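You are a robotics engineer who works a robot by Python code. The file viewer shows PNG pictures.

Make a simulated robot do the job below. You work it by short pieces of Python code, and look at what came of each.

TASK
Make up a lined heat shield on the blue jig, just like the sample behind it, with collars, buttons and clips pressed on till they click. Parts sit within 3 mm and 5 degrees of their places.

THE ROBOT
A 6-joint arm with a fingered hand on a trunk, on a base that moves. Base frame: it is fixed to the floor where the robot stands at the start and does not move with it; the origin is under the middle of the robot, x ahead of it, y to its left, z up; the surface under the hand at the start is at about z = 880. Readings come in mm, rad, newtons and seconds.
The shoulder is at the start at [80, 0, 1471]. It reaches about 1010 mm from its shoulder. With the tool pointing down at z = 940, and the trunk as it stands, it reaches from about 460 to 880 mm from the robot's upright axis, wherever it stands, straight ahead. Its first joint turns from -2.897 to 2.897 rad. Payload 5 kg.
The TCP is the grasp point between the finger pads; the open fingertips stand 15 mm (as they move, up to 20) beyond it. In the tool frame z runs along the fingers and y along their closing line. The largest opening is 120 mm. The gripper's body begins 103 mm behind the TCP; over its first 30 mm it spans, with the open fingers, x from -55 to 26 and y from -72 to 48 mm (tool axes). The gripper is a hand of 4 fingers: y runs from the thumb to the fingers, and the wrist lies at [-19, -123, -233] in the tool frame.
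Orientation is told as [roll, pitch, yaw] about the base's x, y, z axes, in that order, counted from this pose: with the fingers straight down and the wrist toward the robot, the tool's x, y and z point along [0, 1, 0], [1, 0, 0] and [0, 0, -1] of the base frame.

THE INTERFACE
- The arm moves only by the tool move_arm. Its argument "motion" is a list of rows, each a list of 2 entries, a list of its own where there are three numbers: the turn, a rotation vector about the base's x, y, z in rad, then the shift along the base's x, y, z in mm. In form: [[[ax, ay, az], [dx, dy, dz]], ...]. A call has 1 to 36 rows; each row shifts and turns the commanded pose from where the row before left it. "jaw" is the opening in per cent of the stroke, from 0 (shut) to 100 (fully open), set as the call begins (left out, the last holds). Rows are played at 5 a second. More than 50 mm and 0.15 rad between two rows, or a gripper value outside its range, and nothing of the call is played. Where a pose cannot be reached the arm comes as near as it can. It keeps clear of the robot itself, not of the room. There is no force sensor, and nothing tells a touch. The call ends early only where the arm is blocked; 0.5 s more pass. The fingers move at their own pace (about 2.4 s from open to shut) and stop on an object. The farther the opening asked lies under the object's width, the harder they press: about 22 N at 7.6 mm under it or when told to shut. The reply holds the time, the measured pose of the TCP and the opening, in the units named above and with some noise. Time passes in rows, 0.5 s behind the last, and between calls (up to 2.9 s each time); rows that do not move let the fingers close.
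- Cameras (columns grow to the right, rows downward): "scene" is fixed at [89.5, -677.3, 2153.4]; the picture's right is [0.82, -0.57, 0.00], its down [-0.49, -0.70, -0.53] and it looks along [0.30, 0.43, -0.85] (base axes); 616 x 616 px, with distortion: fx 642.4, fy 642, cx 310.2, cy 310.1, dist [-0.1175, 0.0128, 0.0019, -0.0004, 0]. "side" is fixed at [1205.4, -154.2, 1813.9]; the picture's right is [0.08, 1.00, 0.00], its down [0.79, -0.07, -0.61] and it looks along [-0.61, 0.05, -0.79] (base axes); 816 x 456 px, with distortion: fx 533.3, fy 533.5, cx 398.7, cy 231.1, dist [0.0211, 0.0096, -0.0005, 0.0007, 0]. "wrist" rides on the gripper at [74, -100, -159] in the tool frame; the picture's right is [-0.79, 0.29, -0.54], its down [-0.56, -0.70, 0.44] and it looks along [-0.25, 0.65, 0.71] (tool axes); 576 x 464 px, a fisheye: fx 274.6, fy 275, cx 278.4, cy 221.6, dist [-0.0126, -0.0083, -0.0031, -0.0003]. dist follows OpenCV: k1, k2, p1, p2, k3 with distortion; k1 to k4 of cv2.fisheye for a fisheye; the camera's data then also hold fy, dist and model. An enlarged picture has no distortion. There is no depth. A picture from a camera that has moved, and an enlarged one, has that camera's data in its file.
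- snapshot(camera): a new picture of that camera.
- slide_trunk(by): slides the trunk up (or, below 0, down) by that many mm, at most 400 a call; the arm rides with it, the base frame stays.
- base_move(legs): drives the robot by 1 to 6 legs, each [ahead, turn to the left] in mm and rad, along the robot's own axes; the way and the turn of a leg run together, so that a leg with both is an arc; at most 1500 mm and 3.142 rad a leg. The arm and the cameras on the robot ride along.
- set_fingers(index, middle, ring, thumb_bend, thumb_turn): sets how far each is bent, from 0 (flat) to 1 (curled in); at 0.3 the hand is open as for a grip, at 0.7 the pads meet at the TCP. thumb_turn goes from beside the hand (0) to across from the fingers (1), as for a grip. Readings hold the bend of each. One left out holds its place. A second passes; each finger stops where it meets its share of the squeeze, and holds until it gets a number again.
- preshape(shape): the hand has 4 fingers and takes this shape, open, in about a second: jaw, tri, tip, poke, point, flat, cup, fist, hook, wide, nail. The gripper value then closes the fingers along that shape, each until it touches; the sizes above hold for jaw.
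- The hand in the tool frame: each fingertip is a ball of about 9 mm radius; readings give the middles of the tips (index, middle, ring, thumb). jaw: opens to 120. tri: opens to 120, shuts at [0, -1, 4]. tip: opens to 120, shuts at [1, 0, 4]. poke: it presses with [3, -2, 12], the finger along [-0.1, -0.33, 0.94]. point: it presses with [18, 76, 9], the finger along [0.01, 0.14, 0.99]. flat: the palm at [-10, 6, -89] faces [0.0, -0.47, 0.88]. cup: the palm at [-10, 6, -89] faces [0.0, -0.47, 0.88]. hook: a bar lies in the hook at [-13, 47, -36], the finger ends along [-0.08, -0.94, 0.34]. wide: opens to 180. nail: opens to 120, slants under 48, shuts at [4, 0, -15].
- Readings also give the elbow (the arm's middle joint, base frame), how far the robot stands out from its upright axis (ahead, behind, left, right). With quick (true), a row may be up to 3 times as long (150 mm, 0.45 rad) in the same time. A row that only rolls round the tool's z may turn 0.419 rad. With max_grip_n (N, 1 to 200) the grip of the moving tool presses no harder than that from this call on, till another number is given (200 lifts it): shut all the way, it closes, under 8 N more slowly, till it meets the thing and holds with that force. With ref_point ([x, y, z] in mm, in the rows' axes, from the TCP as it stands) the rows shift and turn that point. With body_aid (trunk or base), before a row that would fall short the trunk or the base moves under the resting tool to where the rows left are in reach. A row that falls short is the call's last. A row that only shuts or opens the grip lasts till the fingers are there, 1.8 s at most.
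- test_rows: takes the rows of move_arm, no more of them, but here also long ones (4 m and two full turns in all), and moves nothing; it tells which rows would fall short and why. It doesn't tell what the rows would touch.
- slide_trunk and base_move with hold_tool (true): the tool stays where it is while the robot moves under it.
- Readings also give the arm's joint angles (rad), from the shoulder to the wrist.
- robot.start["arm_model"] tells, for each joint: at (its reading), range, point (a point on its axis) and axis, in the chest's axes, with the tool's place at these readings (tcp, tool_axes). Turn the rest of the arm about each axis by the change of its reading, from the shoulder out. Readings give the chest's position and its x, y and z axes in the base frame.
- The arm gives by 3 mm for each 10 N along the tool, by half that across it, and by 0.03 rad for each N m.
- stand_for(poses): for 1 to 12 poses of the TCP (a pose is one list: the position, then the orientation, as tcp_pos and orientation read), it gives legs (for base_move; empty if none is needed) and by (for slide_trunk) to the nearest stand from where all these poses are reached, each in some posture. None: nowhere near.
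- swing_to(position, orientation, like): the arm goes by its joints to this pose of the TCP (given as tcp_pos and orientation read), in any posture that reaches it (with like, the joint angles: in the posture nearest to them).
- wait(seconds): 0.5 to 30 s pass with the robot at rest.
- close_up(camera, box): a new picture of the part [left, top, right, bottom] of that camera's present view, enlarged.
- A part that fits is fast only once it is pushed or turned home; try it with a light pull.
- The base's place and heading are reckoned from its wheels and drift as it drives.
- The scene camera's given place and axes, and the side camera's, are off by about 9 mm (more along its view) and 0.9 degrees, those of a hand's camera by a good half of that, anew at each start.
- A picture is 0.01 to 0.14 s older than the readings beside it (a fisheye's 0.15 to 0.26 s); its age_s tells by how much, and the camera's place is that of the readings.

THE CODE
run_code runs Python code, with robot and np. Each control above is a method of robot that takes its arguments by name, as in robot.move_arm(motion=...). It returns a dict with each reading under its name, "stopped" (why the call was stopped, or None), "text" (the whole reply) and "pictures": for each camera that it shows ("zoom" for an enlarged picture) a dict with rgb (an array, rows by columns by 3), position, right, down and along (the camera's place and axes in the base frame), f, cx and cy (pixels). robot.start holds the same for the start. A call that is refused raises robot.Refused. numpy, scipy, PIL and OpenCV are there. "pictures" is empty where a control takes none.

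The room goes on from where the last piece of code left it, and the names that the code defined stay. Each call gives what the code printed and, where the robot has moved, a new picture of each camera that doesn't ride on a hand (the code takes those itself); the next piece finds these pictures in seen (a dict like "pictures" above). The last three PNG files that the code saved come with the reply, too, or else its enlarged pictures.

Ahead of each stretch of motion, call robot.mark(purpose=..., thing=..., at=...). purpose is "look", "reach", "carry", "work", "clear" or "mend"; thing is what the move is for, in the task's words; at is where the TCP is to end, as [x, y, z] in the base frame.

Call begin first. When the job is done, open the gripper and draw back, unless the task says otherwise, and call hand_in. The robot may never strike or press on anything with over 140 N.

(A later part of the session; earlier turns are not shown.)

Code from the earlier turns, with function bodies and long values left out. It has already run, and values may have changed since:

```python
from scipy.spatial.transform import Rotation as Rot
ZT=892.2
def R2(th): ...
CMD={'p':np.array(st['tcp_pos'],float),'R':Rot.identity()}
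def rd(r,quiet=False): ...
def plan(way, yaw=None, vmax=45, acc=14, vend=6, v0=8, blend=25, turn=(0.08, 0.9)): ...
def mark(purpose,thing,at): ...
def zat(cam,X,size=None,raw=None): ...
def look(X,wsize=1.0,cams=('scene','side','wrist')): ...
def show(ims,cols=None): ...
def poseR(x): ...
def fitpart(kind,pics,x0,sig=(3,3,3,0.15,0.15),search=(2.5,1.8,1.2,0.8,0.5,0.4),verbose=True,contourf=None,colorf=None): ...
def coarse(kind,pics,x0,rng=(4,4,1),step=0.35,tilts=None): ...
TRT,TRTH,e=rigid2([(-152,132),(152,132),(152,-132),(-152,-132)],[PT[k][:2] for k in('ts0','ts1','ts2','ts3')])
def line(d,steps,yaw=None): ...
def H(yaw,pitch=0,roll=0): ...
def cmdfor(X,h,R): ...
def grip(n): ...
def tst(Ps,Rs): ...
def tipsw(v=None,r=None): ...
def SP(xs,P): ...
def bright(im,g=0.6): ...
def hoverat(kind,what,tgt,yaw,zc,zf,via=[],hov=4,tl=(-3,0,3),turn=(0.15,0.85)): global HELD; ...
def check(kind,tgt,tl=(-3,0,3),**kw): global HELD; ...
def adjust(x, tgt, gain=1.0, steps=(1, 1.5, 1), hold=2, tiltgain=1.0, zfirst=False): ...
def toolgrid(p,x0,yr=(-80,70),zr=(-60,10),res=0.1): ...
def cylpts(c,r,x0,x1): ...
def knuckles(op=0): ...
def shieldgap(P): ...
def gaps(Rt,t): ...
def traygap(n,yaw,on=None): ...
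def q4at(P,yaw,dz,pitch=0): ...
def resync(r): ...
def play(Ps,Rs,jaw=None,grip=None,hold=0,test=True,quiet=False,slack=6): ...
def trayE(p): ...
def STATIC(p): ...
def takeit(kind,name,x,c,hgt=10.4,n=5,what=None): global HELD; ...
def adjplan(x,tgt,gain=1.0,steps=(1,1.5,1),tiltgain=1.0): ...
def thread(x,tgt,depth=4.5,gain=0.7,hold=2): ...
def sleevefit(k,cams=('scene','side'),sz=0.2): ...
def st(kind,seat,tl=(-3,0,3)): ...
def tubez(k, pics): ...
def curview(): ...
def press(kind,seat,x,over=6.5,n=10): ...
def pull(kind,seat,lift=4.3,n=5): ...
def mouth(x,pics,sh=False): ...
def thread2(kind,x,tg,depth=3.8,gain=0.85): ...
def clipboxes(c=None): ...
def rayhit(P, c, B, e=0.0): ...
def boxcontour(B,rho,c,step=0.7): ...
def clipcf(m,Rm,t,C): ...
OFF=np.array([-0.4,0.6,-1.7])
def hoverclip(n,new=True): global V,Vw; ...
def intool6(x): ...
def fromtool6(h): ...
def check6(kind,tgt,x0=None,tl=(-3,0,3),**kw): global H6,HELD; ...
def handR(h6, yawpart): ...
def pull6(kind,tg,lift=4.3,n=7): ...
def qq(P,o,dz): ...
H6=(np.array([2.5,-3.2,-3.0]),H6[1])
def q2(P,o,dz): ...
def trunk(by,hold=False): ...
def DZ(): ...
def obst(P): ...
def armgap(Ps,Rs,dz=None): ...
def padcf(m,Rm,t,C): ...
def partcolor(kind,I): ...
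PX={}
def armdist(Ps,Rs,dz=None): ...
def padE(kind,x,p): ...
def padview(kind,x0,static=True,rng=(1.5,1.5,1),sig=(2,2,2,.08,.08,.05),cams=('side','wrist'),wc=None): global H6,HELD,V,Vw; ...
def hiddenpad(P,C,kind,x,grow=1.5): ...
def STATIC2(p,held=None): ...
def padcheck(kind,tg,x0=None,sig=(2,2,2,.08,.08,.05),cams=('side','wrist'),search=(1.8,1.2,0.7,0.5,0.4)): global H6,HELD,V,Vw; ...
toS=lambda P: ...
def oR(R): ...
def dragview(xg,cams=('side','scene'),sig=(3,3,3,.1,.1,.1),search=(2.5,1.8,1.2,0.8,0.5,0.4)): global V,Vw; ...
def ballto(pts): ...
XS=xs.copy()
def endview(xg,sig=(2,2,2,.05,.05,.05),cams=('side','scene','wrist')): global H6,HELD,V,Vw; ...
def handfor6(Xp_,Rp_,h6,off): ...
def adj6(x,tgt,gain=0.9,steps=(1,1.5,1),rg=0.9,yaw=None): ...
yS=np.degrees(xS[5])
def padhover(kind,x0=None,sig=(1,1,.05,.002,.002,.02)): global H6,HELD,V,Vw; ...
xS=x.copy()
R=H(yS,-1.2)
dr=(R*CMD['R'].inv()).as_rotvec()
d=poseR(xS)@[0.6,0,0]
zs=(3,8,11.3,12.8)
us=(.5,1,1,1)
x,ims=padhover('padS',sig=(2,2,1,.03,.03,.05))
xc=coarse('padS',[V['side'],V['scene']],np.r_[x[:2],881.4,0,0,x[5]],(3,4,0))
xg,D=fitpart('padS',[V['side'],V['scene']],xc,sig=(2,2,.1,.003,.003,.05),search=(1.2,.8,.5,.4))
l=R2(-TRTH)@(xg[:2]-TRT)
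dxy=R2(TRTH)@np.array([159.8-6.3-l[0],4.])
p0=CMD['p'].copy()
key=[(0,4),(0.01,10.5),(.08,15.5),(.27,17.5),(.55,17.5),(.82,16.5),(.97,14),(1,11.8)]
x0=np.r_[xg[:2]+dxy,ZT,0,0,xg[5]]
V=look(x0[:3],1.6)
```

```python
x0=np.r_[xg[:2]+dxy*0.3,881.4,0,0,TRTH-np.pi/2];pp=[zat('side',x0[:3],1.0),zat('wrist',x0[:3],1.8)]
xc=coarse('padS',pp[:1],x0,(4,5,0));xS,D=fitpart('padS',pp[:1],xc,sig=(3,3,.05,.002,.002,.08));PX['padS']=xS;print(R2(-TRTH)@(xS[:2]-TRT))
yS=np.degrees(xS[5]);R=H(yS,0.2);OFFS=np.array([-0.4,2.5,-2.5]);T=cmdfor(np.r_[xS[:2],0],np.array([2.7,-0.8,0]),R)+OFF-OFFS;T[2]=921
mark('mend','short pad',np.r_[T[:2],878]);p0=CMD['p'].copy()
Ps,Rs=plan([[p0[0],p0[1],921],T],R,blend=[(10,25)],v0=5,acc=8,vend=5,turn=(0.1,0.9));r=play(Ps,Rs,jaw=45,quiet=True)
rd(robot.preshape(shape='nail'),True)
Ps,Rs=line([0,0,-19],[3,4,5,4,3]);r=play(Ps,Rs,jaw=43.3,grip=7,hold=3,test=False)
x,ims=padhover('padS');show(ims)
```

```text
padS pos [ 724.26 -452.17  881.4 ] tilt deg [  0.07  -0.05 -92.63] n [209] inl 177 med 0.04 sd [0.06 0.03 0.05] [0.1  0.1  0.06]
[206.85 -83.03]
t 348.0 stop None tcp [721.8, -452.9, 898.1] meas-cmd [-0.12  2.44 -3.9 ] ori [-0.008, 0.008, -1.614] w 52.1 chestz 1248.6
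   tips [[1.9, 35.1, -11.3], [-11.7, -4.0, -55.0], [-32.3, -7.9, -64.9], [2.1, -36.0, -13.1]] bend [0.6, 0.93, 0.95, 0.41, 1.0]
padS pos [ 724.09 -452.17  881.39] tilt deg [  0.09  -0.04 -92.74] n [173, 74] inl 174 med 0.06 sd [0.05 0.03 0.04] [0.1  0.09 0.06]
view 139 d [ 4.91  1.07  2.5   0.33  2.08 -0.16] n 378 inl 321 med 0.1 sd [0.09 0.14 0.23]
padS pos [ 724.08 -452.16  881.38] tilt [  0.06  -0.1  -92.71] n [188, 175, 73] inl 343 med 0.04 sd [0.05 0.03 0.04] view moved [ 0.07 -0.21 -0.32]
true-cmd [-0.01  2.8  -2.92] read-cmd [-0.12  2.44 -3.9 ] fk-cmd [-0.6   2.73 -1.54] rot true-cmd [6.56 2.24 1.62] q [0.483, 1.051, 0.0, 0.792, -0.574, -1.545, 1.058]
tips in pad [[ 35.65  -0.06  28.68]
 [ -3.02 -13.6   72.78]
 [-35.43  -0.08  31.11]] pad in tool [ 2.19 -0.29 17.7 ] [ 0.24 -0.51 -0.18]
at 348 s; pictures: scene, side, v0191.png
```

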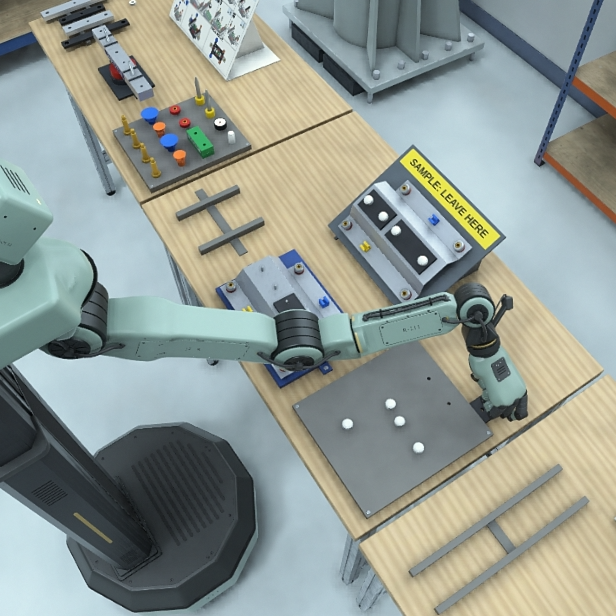

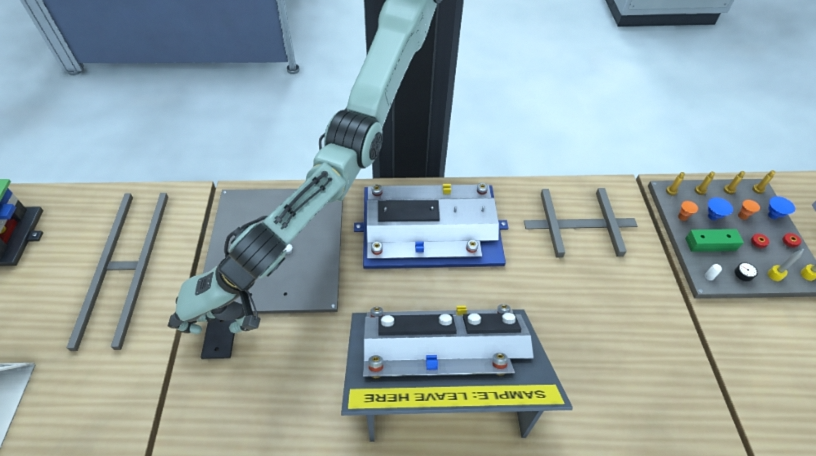

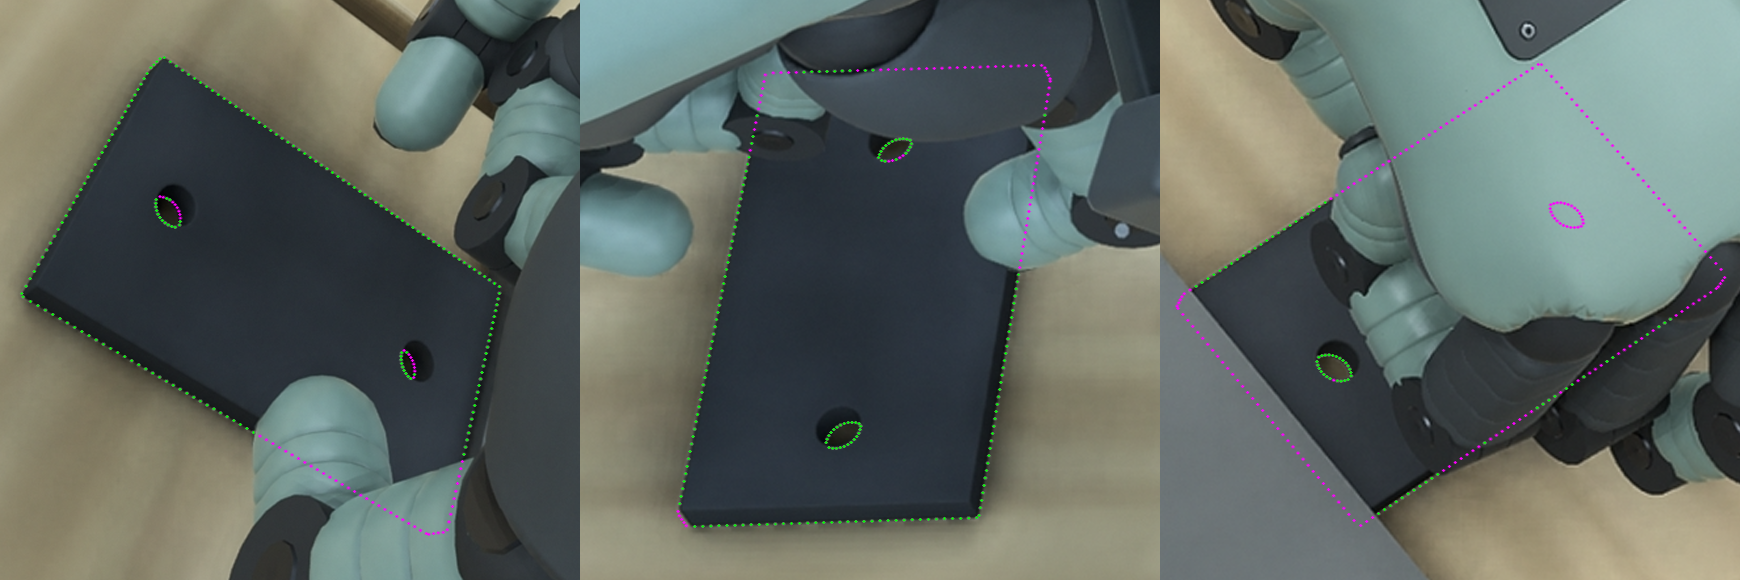

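```python
xS=x.copy();PX['padS']=xS;p0=CMD['p'].copy();d=poseR(xS)@[0,-0.5,0]
r=play([p0+d-[0,0,z] for z in(4,11,16.5,19.5,21.3)],[CMD['R']]*5,hold=0,test=False)
r=play([p0+d-[0,0,22.2]]*2,[CMD['R']]*2,jaw=0,grip=7,hold=2,test=False)
def padnow(kind,x0,rng=(3,3,0),sig=(2,2,.3,.02,.02,.05)):
    pp=[zat('side',x0[:3]+[0,0,5],1.0),zat('scene',x0[:3]+[0,0,5],1.0)];xc=coarse(kind,pp,x0,rng)
    xc,_=fitpart(kind,pp,xc,sig=sig,search=(1.5,1,.6,.4),verbose=False);return padhover(kind,xc,sig)
x,ims=padnow('padS',xS);show(ims)
```

```text
t 349.1 stop None tcp [722.1, -451.7, 878.6] meas-cmd [ 0.68  3.62 -2.1 ] ori [-0.004, 0.007, -1.614] w 52.2 chestz 1248.6
   tips [[1.5, 35.1, -11.8], [-11.7, -4.0, -55.0], [-32.3, -7.9, -64.9], [2.1, -36.0, -13.1]] bend [0.6, 0.93, 0.95, 0.42, 1.0]
t 350.8 stop None tcp [720.5, -452.8, 878.1] meas-cmd [-0.92  2.52 -1.7 ] ori [-0.004, 0.007, -1.614] w 50.6 chestz 1248.6
   tips [[2.2, 32.8, -13.9], [-11.7, -4.3, -68.4], [-33.0, -7.4, -75.7], [1.7, -35.0, -14.2]] bend [0.63, 1.0, 1.0, 0.42, 1.0]
padS pos [ 723.96 -451.82  881.57] tilt deg [  0.19  -0.27 -92.71] n [132, 62] inl 166 med 0.06 sd [0.09 0.04 0.1 ] [0.24 0.19 0.07]
view 140 d [ 3.47  1.78  2.36  0.45  2.56 -0.02] n 325 inl 272 med 0.09 sd [0.11 0.14 0.22]
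padS pos [ 723.88 -451.82  881.61] tilt [ -0.06  -0.05 -92.72] n [137, 131, 61] inl 273 med 0.08 sd [0.07 0.04 0.09] view moved [ 0.04 -0.33 -0.4 ]
true-cmd [-0.11  3.19 -2.09] read-cmd [-0.92  2.52 -1.7 ] fk-cmd [-1.38  3.67 -2.25] rot true-cmd [5.88 2.88 0.93] q [0.483, 1.033, 0.0, 0.763, -0.574, -1.508, 1.082]
tips in pad [[ 33.35  -0.22   9.65]
 [ -3.15 -13.99  64.59]
 [-34.44  -0.89  10.65]] pad in tool [ 2.54 -0.45 -3.91] [ 0.24 -0.59 -0.15]
at 351 s; pictures: scene, side, v0192.png
```

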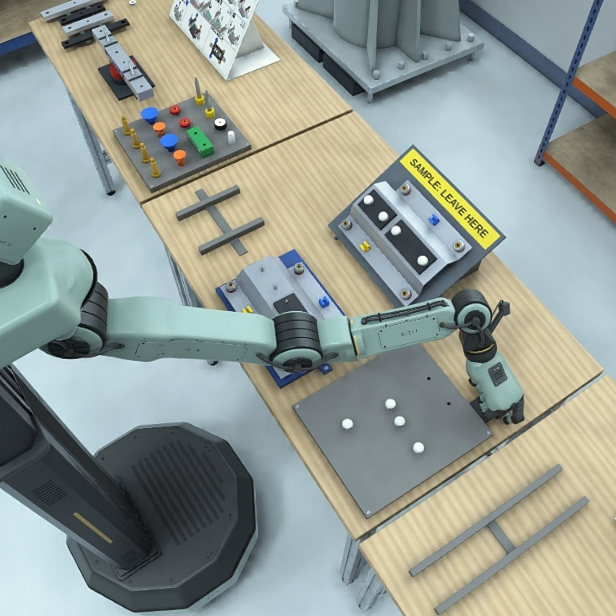

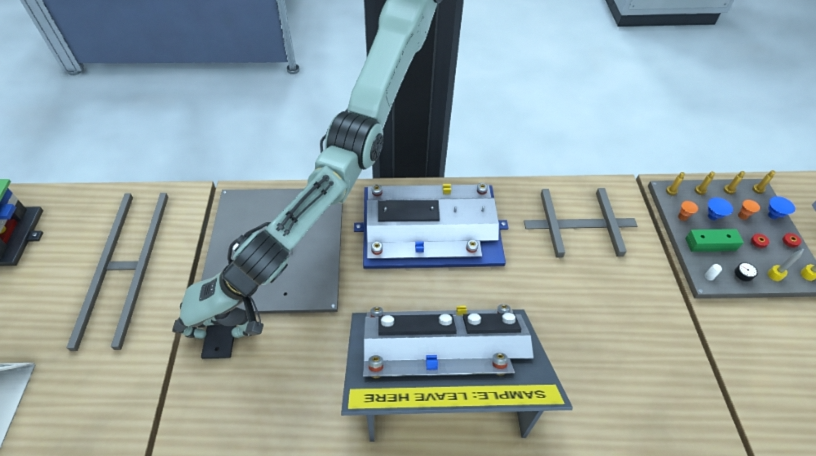

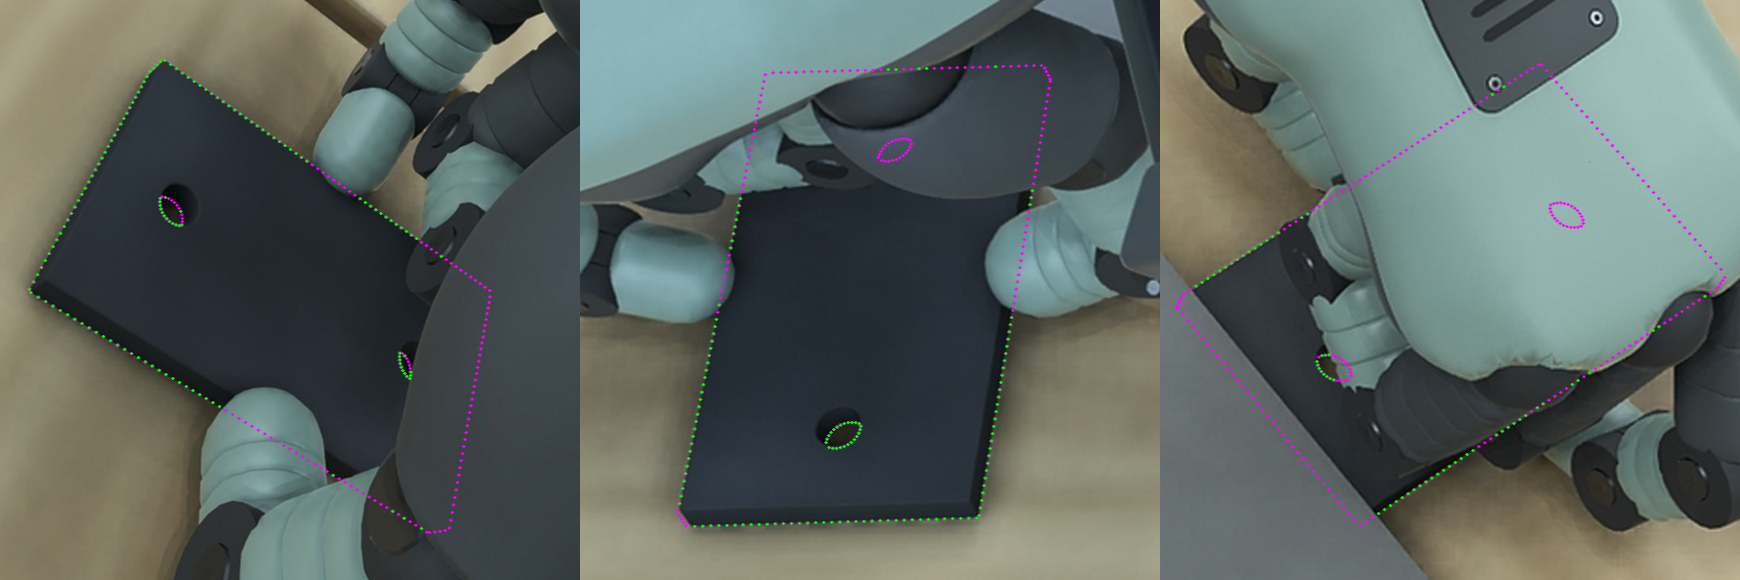

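```python
xS=x.copy();l=R2(-TRTH)@(xS[:2]-TRT);ux=np.r_[R2(TRTH)@[1,0],0];dxy=ux*(159.8-6.5-l[0]);p0=CMD['p'].copy();print(dxy)
mark('carry','short pad',p0+dxy+[0,0,11])
r=play([p0+ux*a+[0,0,z] for a,z in((1,3),(2,9),(2,15),(2,19))],[CMD['R']]*4,hold=0,test=False)
x,ims=padnow('padS',xS+np.r_[ux*2+[0,0,18],0,0,0],rng=(2,2,1.5),sig=(2,2,2,.08,.08,.05));show(ims)
```

```text
[-53.07   2.96  -0.  ]
t 352.3 stop None tcp [723.0, -451.6, 894.6] meas-cmd [-0.42  3.83 -4.2 ] ori [-0.004, 0.008, -1.617] w 50.7 chestz 1248.6
   tips [[2.2, 32.8, -13.9], [-11.2, -4.6, -65.1], [-33.3, -7.2, -74.7], [1.7, -35.0, -14.2]] bend [0.62, 0.98, 1.0, 0.42, 1.0]
padS pos [ 725.68 -452.19  898.86] tilt deg [  0.44   0.11 -92.53] n [133, 106] inl 181 med 0.07 sd [0.07 0.04 0.07] [0.21 0.19 0.06]
view 141 d [ 4.66  1.21  2.6   0.42  2.04 -0.23] n 355 inl 284 med 0.11 sd [0.11 0.17 0.26]
padS pos [ 725.6 -452.2  898.9] tilt [  0.28   0.3  -92.52] n [140, 133, 106] inl 303 med 0.07 sd [0.06 0.03 0.07] view moved [-0.04 -0.29 -0.5 ]
true-cmd [-0.1   3.03 -3.27] read-cmd [-0.42  3.83 -4.2 ] fk-cmd [-1.46  3.42 -2.93] rot true-cmd [6.71 2.79 1.3 ] q [0.482, 1.052, 0.0, 0.777, -0.574, -1.536, 1.065]
tips in pad [[ 33.19  -0.1   10.35]
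 [ -3.94 -13.61  61.72]
 [-34.61  -0.57  11.01]] pad in tool [ 2.26 -0.33 -3.37] [-0.14 -0.31  0.03]
at 352 s; pictures: scene, side, v0193.png
```

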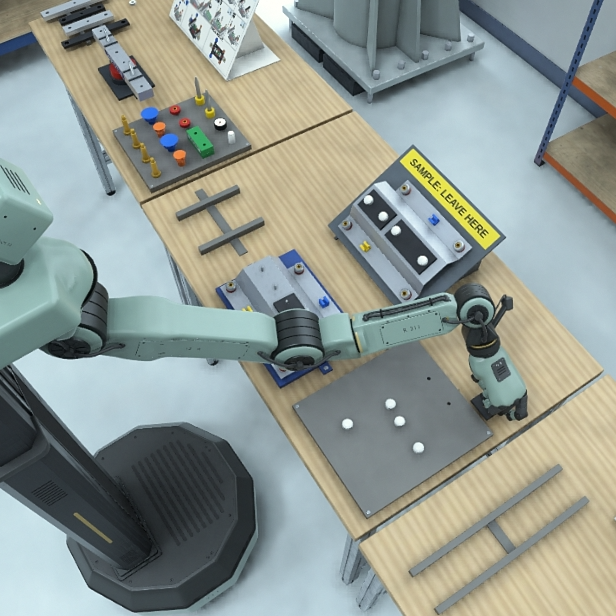

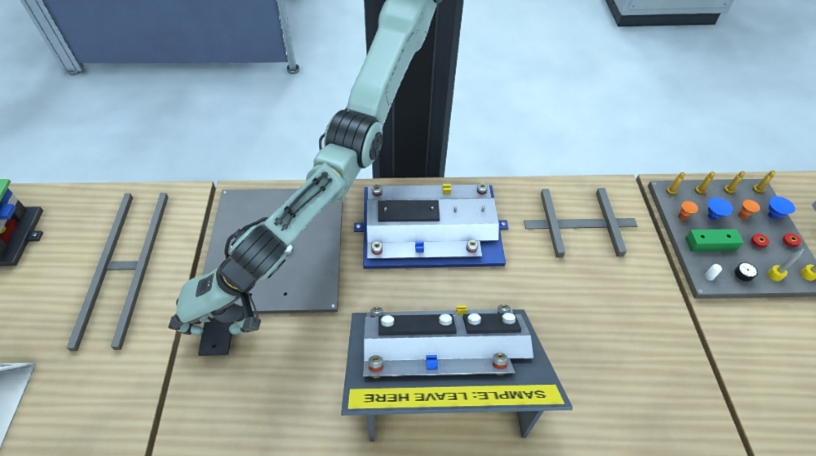

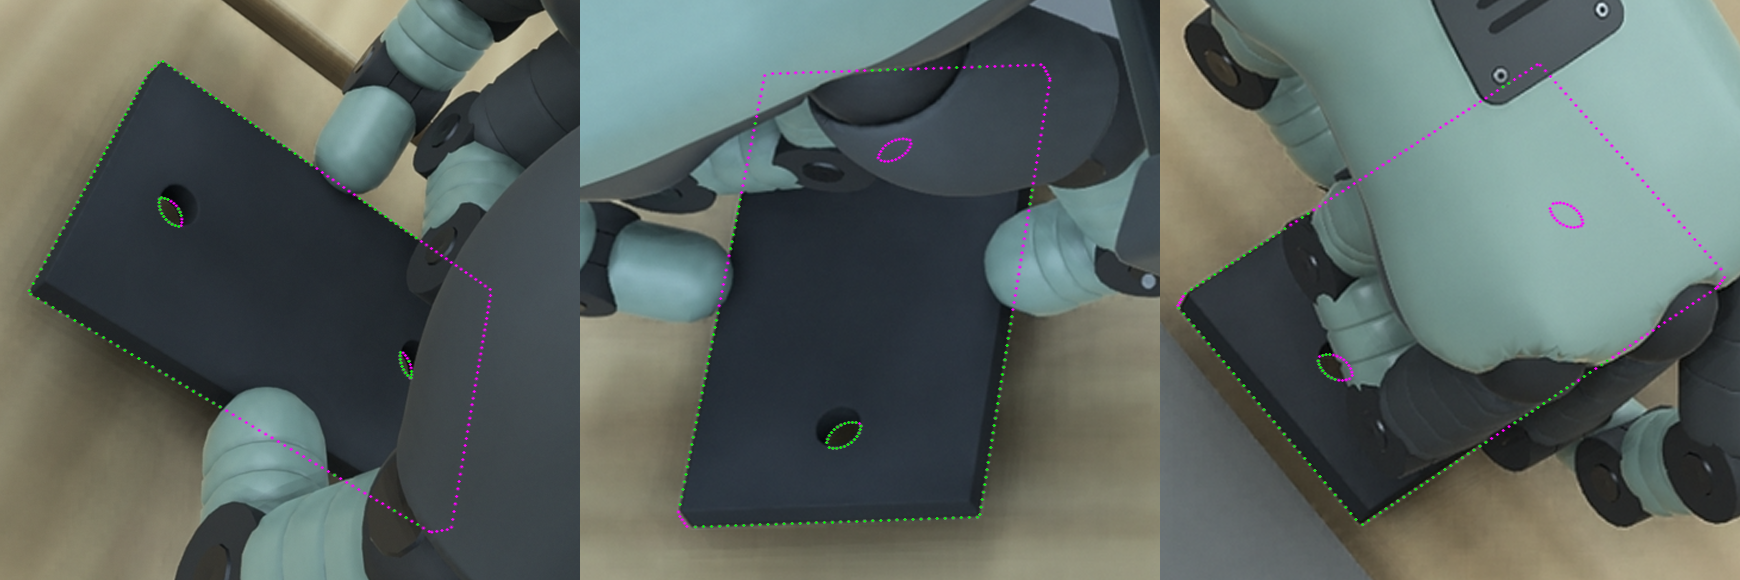

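```python
l=R2(-TRTH)@(x[:2]-TRT);dxy=ux*(159.8-6.8-l[0]);p0=CMD['p'].copy();dzz=x[2]-ZT
r=play([p0+dxy*u-[0,0,dzz*w] for u,w in((.1,0),(.35,.05),(.65,.2),(.88,.45),(1,.8),(1,1.0))],[CMD['R']]*6,hold=0)
x,ims=padnow('padS',np.r_[x[:2]+dxy[:2],ZT,0,0,x[5]],rng=(3,3,0),sig=(2,2,1,.05,.05,.05));show(ims);print(R2(-TRTH)@(x[:2]-TRT))
```

```text
t 353.7 stop None tcp [669.8, -449.0, 890.0] meas-cmd [ 1.49  3.36 -2.08] ori [-0.006, 0.005, -1.614] w 50.3 chestz 1248.6
   tips [[2.2, 32.8, -13.9], [-11.2, -4.6, -65.1], [-33.3, -7.2, -74.7], [1.7, -35.0, -14.2]] bend [0.63, 0.98, 1.0, 0.42, 1.0]
padS pos [ 671.65 -449.61  893.23] tilt deg [  0.09   0.4  -92.54] n [146, 101] inl 197 med 0.06 sd [0.06 0.03 0.07] [0.21 0.15 0.06]
view 142 d [ 2.23  1.1   2.08  1.04  1.59 -0.13] n 402 inl 311 med 0.12 sd [0.1  0.12 0.19]
padS pos [ 671.63 -449.61  893.27] tilt [ -0.03   0.42 -92.52] n [137, 143, 100] inl 313 med 0.07 sd [0.05 0.03 0.07] view moved [ 0.02 -0.17 -0.23]
true-cmd [ 1.05  2.59 -2.16] read-cmd [ 1.49  3.36 -2.08] fk-cmd [-0.07  2.42 -1.2 ] rot true-cmd [3.24 1.66 1.44] q [0.517, 0.876, 0.0, 1.126, -0.565, -1.662, 0.946]
tips in pad [[ 33.17  -0.12  10.3 ]
 [ -3.86 -13.79  61.7 ]
 [-34.63  -0.6   11.1 ]] pad in tool [ 2.25 -0.29 -3.36] [-0.31 -0.43  0.02]
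[154.17 -83.4 ]
at 354 s; pictures: scene, side, v0194.png
```

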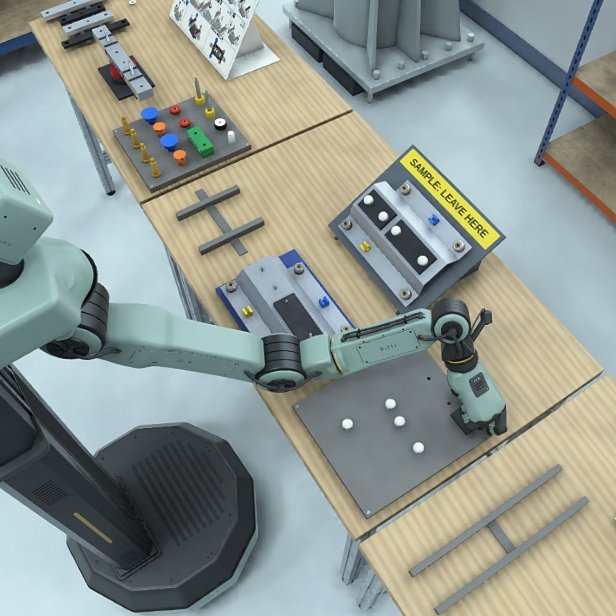

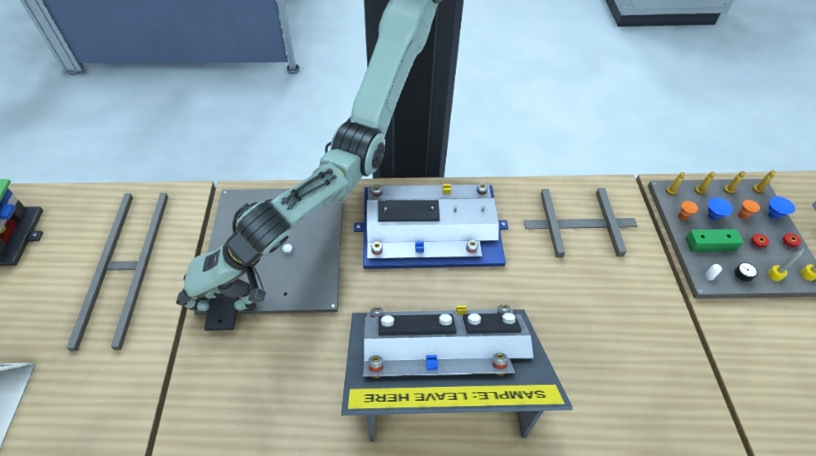

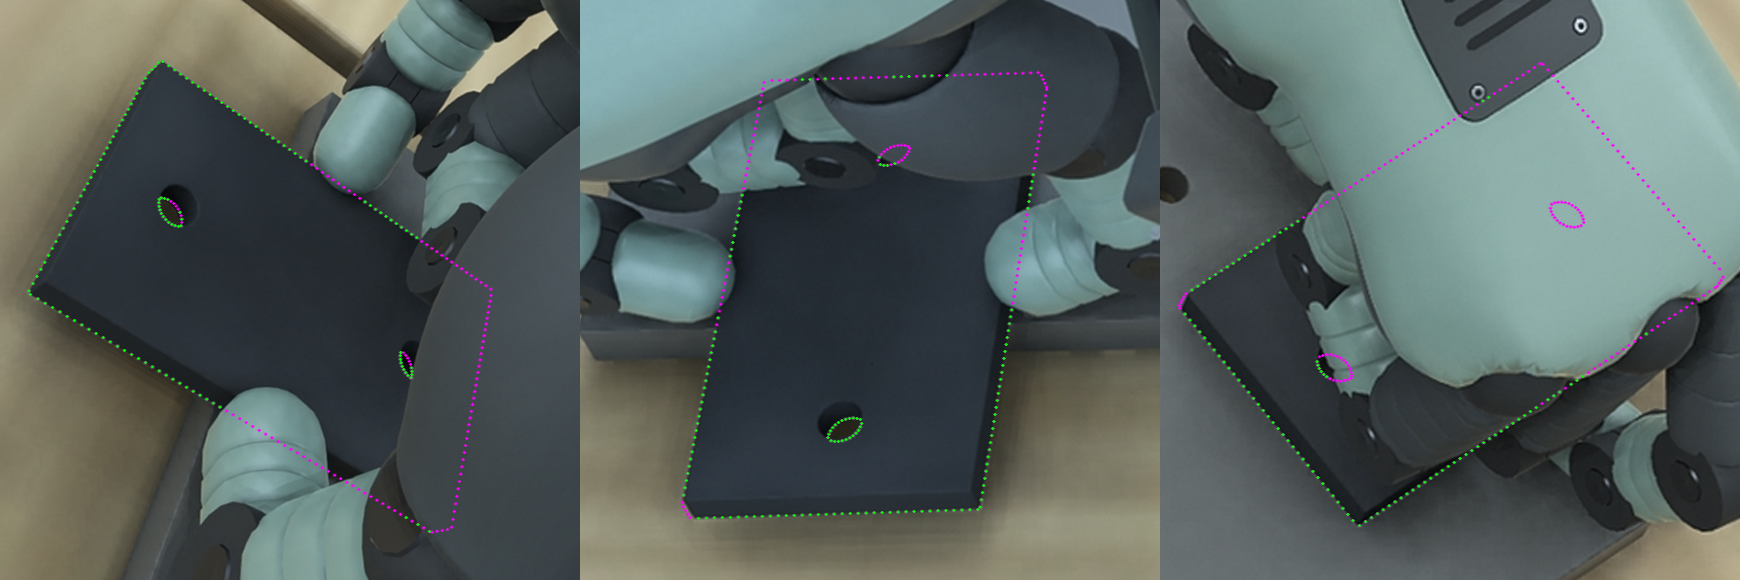

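```python
xS=np.r_[x[:2],ZT,0,0,x[5]];Rm=poseR(xS);p0=CMD['p'].copy();yS=np.degrees(xS[5]);R=H(yS,-1.0)
OFFS=np.array([-0.1,2.8,-2.6]);T=xS[:3]+Rm@[1.0,27.8,0]-OFFS;T[2]=924
mark('reach','short pad',np.r_[T[:2],900])
Ps,Rs=plan([[p0[0],p0[1],920],T],R,blend=[(14,14)],v0=4,acc=7,vend=5,turn=(0.4,1.0));r=play(Ps,Rs,jaw=45,quiet=True)
rd(robot.preshape(shape='tri'),True)
Ps,Rs=line([0,0,-7],[1,2,2,1]);r=play(Ps,Rs,jaw=51,grip=12,hold=3,test=False)
x,ims=padnow('padS',xS,rng=(2,2,0),sig=(2,2,1,.05,.05,.05));show(ims);print(R2(-TRTH)@(x[:2]-TRT),[R2(-TRTH)@(b[:2]-TRT) for b in tipsw()[[0,1,3]]])
```

```text
t 358.0 stop None tcp [699.5, -451.1, 914.1] meas-cmd [ 0.04  3.53 -2.9 ] ori [0.0, -0.017, -1.617] w 60.9 chestz 1248.6
   tips [[10.8, 38.6, 4.5], [-10.5, 38.0, 4.5], [-33.0, -7.8, -65.2], [0.1, -41.5, 3.7]] bend [0.5, 0.5, 0.95, 0.5, 1.0]
padS pos [ 671.93 -449.15  893.3 ] tilt deg [ -0.14   0.25 -92.46] n [148, 158] inl 246 med 0.08 sd [0.06 0.03 0.06] [0.22 0.14 0.06]
view 143 d [ 1.77  0.06 -0.01  0.09  1.39 -0.36] n 252 inl 220 med 0.07 sd [0.15 0.18 0.29]
padS pos [ 671.94 -449.13  893.33] tilt [ -0.18   0.18 -92.4 ] n [103, 148, 158] inl 339 med 0.07 sd [0.05 0.03 0.06] view moved [ 0.05 -0.13 -0.14]
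true-cmd [-0.22  2.47 -2.59] read-cmd [ 0.04  3.53 -2.9 ] fk-cmd [-1.28  2.22 -1.82] rot true-cmd [ 2.33  0.57 -0.48] q [0.492, 0.972, 0.0, 0.993, -0.59, -1.628, 0.986]
tips in pad [[ 40.63  38.05  17.15]
 [ 39.97  16.75  17.09]
 [-39.5   27.55  16.96]] pad in tool [-27.39  -2.13  21.07] [-0.14  0.68  0.14]
[154.45 -82.91] [array([ 193.1 , -122.96]), array([ 171.8, -122.6]), array([181.5 , -42.98])]
at 358 s; pictures: scene, side, v0195.png
```

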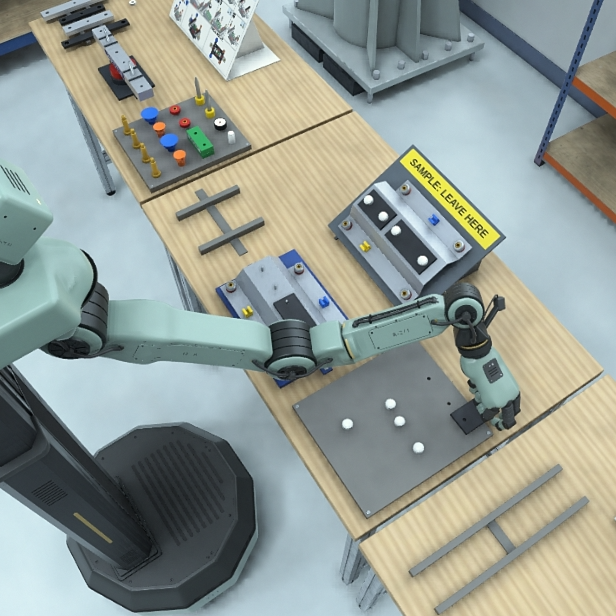

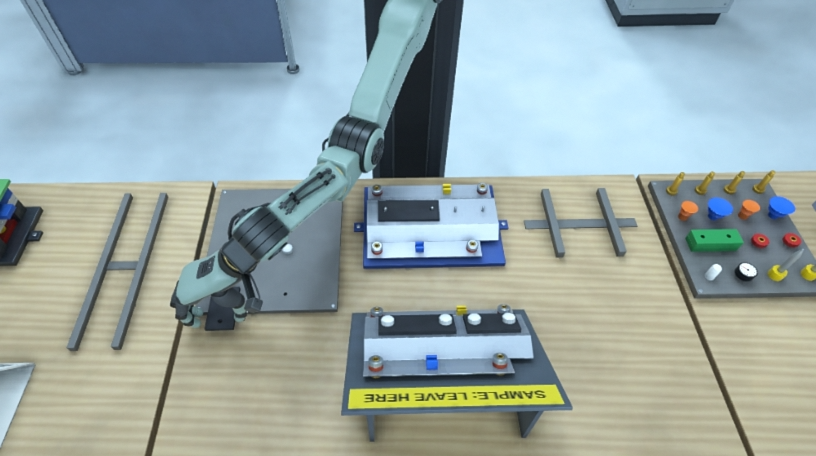

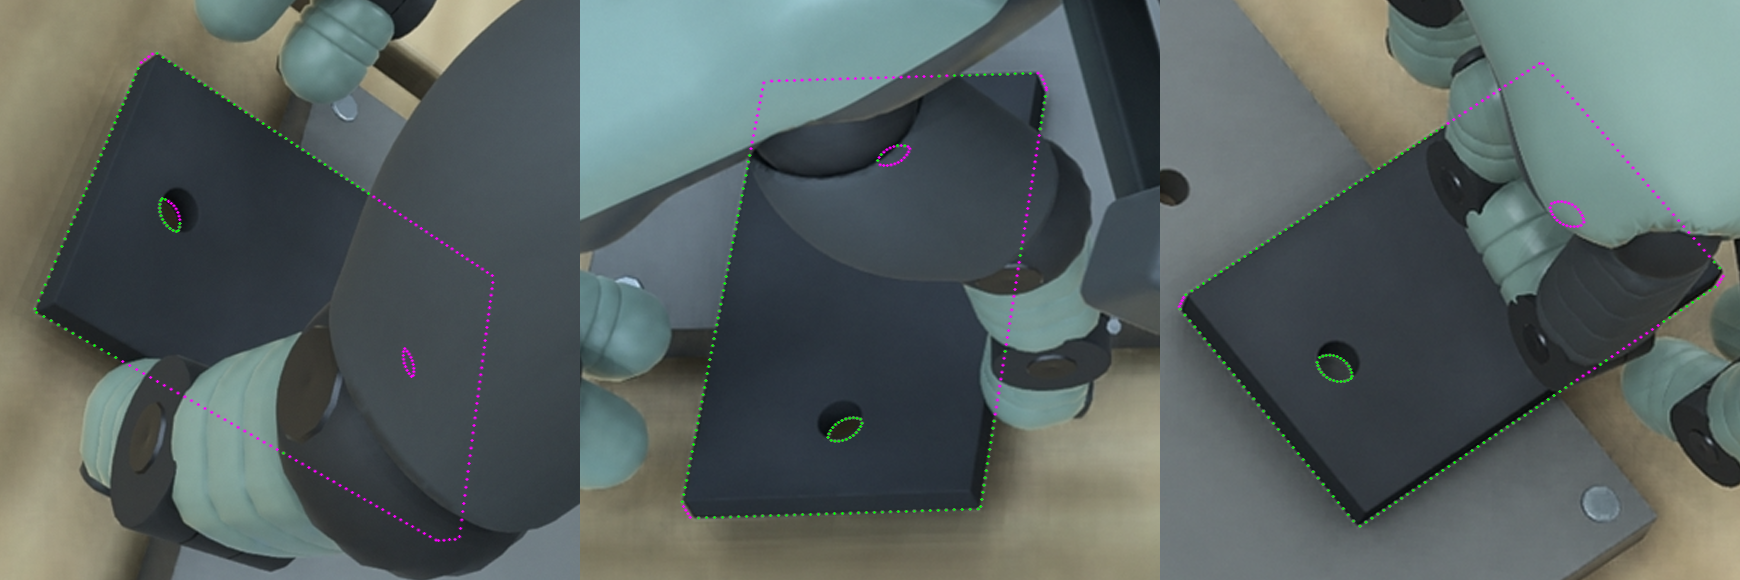

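```python
xS=x.copy();PX['padS']=xS;p0=CMD['p'].copy();d=poseR(xS)@[0,0.2,0]
r=play([p0+d-[0,0,z] for z in(3,8.5,12.8,14.7)],[CMD['R']]*4,hold=1,test=False)
x,ims=padnow('padS',xS,rng=(1,1,0),sig=(1,1,.3,.01,.01,.02))
h=((tipsw()[[0,1,3]]-x[:3])@poseR(x))[:,2];print(h)
if 1.5<h.mean()<4.2:
    r=grip(12);x,ims=padnow('padS',x,rng=(3,3,0),sig=(2,2,1,.05,.05,.05))
show(ims)
```

```text
t 359.4 stop None tcp [698.9, -452.6, 900.1] meas-cmd [-0.76  2.04 -2.2 ] ori [-0.002, -0.017, -1.617] w 61.1 chestz 1248.6
   tips [[11.2, 40.0, 5.2], [-11.3, 38.9, 4.7], [-33.0, -7.8, -65.2], [0.1, -41.5, 3.7]] bend [0.49, 0.5, 0.95, 0.5, 1.0]
padS pos [ 671.9  -449.16  893.29] tilt deg [ -0.02   0.33 -92.48] n [140, 145] inl 231 med 0.07 sd [0.07 0.03 0.06] [0.2  0.17 0.06]
view 144 d [ 2.04 -0.2   0.29  0.18  2.45 -0.01] n 220 inl 182 med 0.09 sd [0.19 0.26 0.38]
padS pos [ 671.88 -449.15  893.33] tilt [ -0.02   0.35 -92.43] n [98, 139, 145] inl 317 med 0.08 sd [0.06 0.03 0.06] view moved [ 0.03 -0.19 -0.21]
true-cmd [-0.35  3.09 -2.06] read-cmd [-0.76  2.04 -2.2 ] fk-cmd [-0.57  3.84 -1.25] rot true-cmd [ 3.41  0.41 -0.76] q [0.49, 0.96, 0.0, 0.976, -0.588, -1.606, 1.004]
tips in pad [[ 41.32  38.6    2.48]
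 [ 40.16  16.1    2.84]
 [-40.22  27.69   2.83]] pad in tool [-27.51  -1.26   6.91] [-0.32  0.77  0.14]
[2.48 2.84 2.83]
t 360.9 stop None tcp [698.9, -452.6, 900.1] meas-cmd [-0.76  2.04 -2.2 ] ori [0.0, -0.017, -1.617] w 47.9 chestz 1248.6
   tips [[10.5, 32.7, 5.2], [-10.7, 33.3, 3.8], [-33.0, -8.0, -71.8], [-0.1, -35.7, 2.4]] bend [0.54, 0.54, 0.99, 0.54, 1.0]
padS pos [ 672.   -449.24  893.89] tilt deg [ -0.17   0.11 -93.22] n [108, 145] inl 205 med 0.09 sd [0.07 0.03 0.06] [0.25 0.19 0.07]
view 145 d [ 1.31 -0.17  0.6   0.56  2.33 -0.1 ] n 225 inl 187 med 0.09 sd [0.19 0.26 0.38]
padS pos [ 672.03 -449.24  893.93] tilt [ -0.26  -0.05 -93.22] n [78, 108, 143] inl 270 med 0.07 sd [0.06 0.03 0.06] view moved [ 0.04  0.07 -0.4 ]
true-cmd [ 0.03  3.23 -2.34] read-cmd [-0.76  2.04 -2.2 ] fk-cmd [-0.57  3.84 -1.25] rot true-cmd [1.8  1.44 1.01] q [0.49, 0.96, 0.0, 0.976, -0.588, -1.606, 1.004]
tips in pad [[ 33.25  38.67   1.14]
 [ 34.12  17.48   2.6 ]
 [-35.03  27.16   3.2 ]] pad in tool [-27.72  -1.07   6.06] [ 0.14  0.65 -0.76]
at 361 s; pictures: scene, side, v0196.png
```

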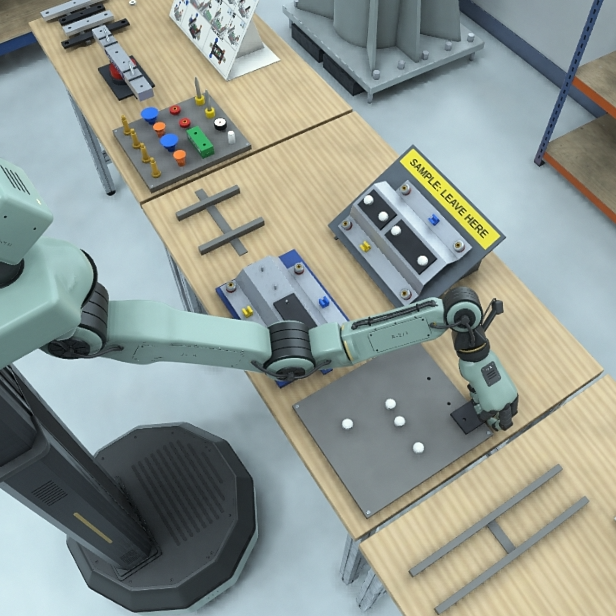

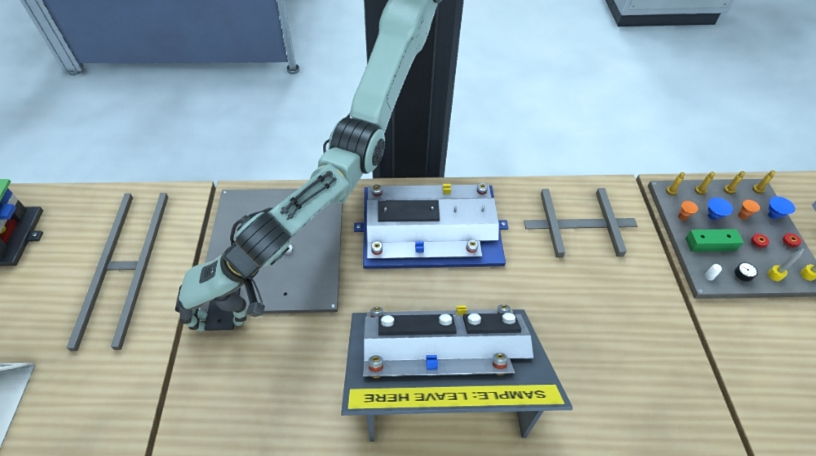

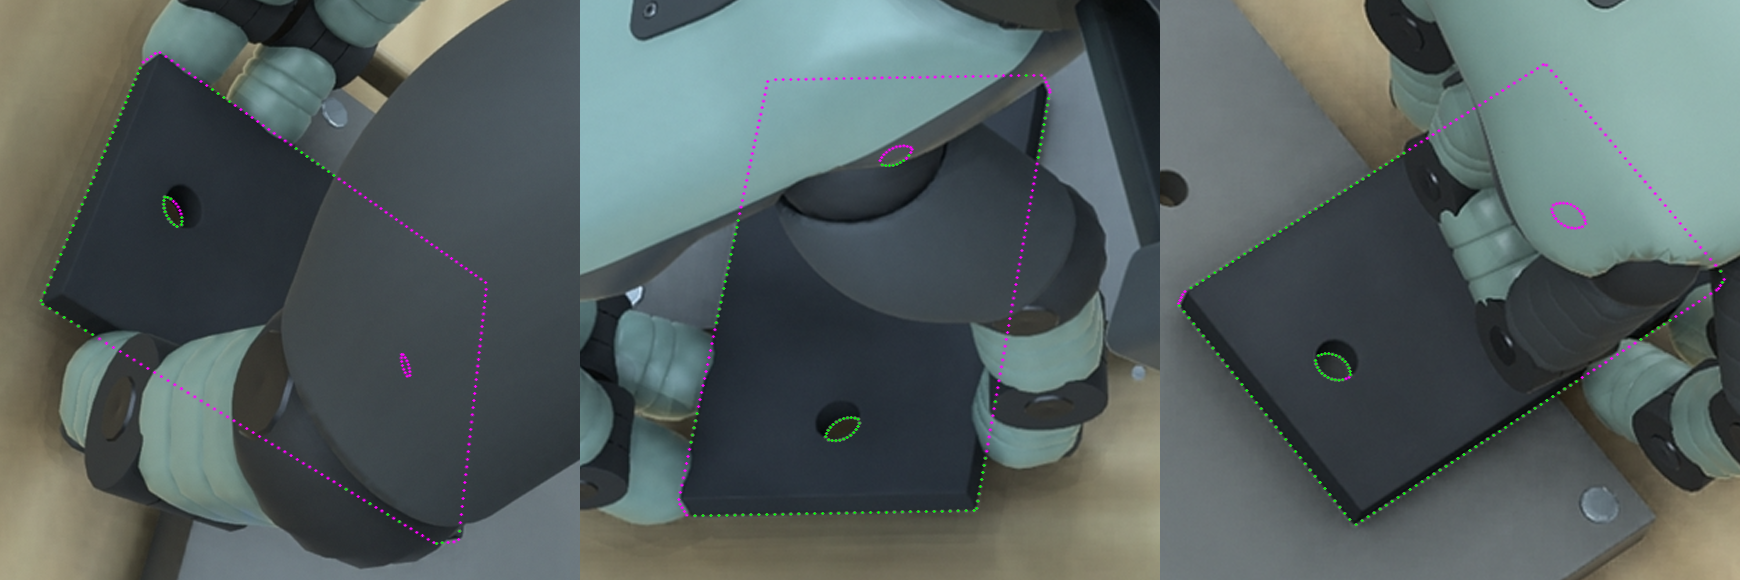

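```python
tgS=SP(XS,(0,80,25.4));mark('carry','short pad',SP(XS,(0,107.7,39)))
trunk(100)
x,ims=padnow('padS',x+[0,0,100,0,0,0],rng=(2,2,2),sig=(2,2,2,.05,.05,.05));show(ims)
R=handR(H6,XS[5]);print(oR(R));OFFJ=np.array([-0.6,1.0,-2.0]);T=cmdfor(tgS+[0,0,16+6.5],H6[0],R)+OFF-OFFJ;print(T)
Ps,Rs=plan([[610,-250,995],[T[0],T[1],980],T],R,blend=[(120,120),(50,18)],v0=6,acc=11,vend=3,vmax=45,turn=(0.03,0.8))
print(len(Ps),tst(Ps,Rs));print([a[0] for a in armdist(Ps,Rs)],[a[2] for a in armgap(Ps,Rs)]);print(np.round(Ps))
```

```text
t 362.6 stop None tcp [699.5, -451.7, 998.7] meas-cmd [-0.16  2.94 -3.6 ] ori [-0.002, -0.017, -1.617] w 47.8 chestz 1347.2
   tips [[10.5, 32.7, 5.2], [-10.7, 33.3, 3.8], [-33.5, -5.4, -77.5], [0.4, -34.5, 3.4]] bend [0.54, 0.54, 1.0, 0.55, 1.0]
padS pos [ 671.77 -449.29  992.43] tilt deg [ -0.21   0.95 -93.06] n [108, 149] inl 207 med 0.09 sd [0.06 0.04 0.06] [0.23 0.14 0.08]
view 146 d [ 1.87  2.78  0.99  0.35  2.17 -0.94] n 486 inl 442 med 0.07 sd [0.08 0.15 0.17]
padS pos [ 671.75 -449.27  992.44] tilt [ -0.25   0.97 -93.01] n [91, 104, 148] inl 274 med 0.09 sd [0.05 0.03 0.06] view moved [ 0.14  0.06 -0.15]
true-cmd [ 0.07  3.29 -3.42] read-cmd [-0.16  2.94 -3.6 ] fk-cmd [-0.76  3.92 -4.01] rot true-cmd [1.89 3.19 1.19] q [0.49, 0.958, 0.0, 0.976, -0.588, -1.604, 1.004]
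tips in pad [[ 33.29  38.83   2.2 ]
 [ 34.08  17.62   3.32]
 [-33.83  28.06   3.14]] pad in tool [-28.03  -0.98   6.52] [-0.78  0.61 -0.56]
[ 0.77 -0.61 -2.65]
[497.29  90.47 962.94]
19 every row is in reach
[198, 185, 164, 146, 127, 119, 120, 123, 127, 132, 139, 146, 153, 159, 166, 172, 177, 181, 182] [np.float64(-1.62), np.float64(-1.65), np.float64(-1.69), np.float64(-1.72), np.float64(-1.75), np.float64(-1.78), np.float64(-1.8), np.float64(-1.83), np.float64(-1.84), np.float64(-1.86), np.float64(-1.88), np.float64(-1.89), np.float64(-1.9), np.float64(-1.91), np.float64(-1.91), np.float64(-1.92), np.float64(-1.9), np.float64(-1.87), np.float64(-1.86)]
[[ 697. -449. 1002.]
 [ 691. -435. 1002.]
 [ 680. -411. 1001.]
 [ 666. -377. 1000.]
 [ 650. -341.  998.]
 [ 635. -305.  997.]
 [ 620. -269.  995.]
 [ 606. -232.  994.]
 [ 593. -195.  993.]
 [ 580. -158.  991.]
 [ 567. -120.  989.]
 [ 555.  -83.  988.]
 [ 542.  -46.  986.]
 [ 530.   -8.  984.]
 [ 518.   29.  983.]
 [ 507.   61.  981.]
 [ 500.   82.  975.]
 [ 497.   90.  966.]
 [ 497.   90.  963.]]
at 363 s; pictures: scene, side, v0197.png
```

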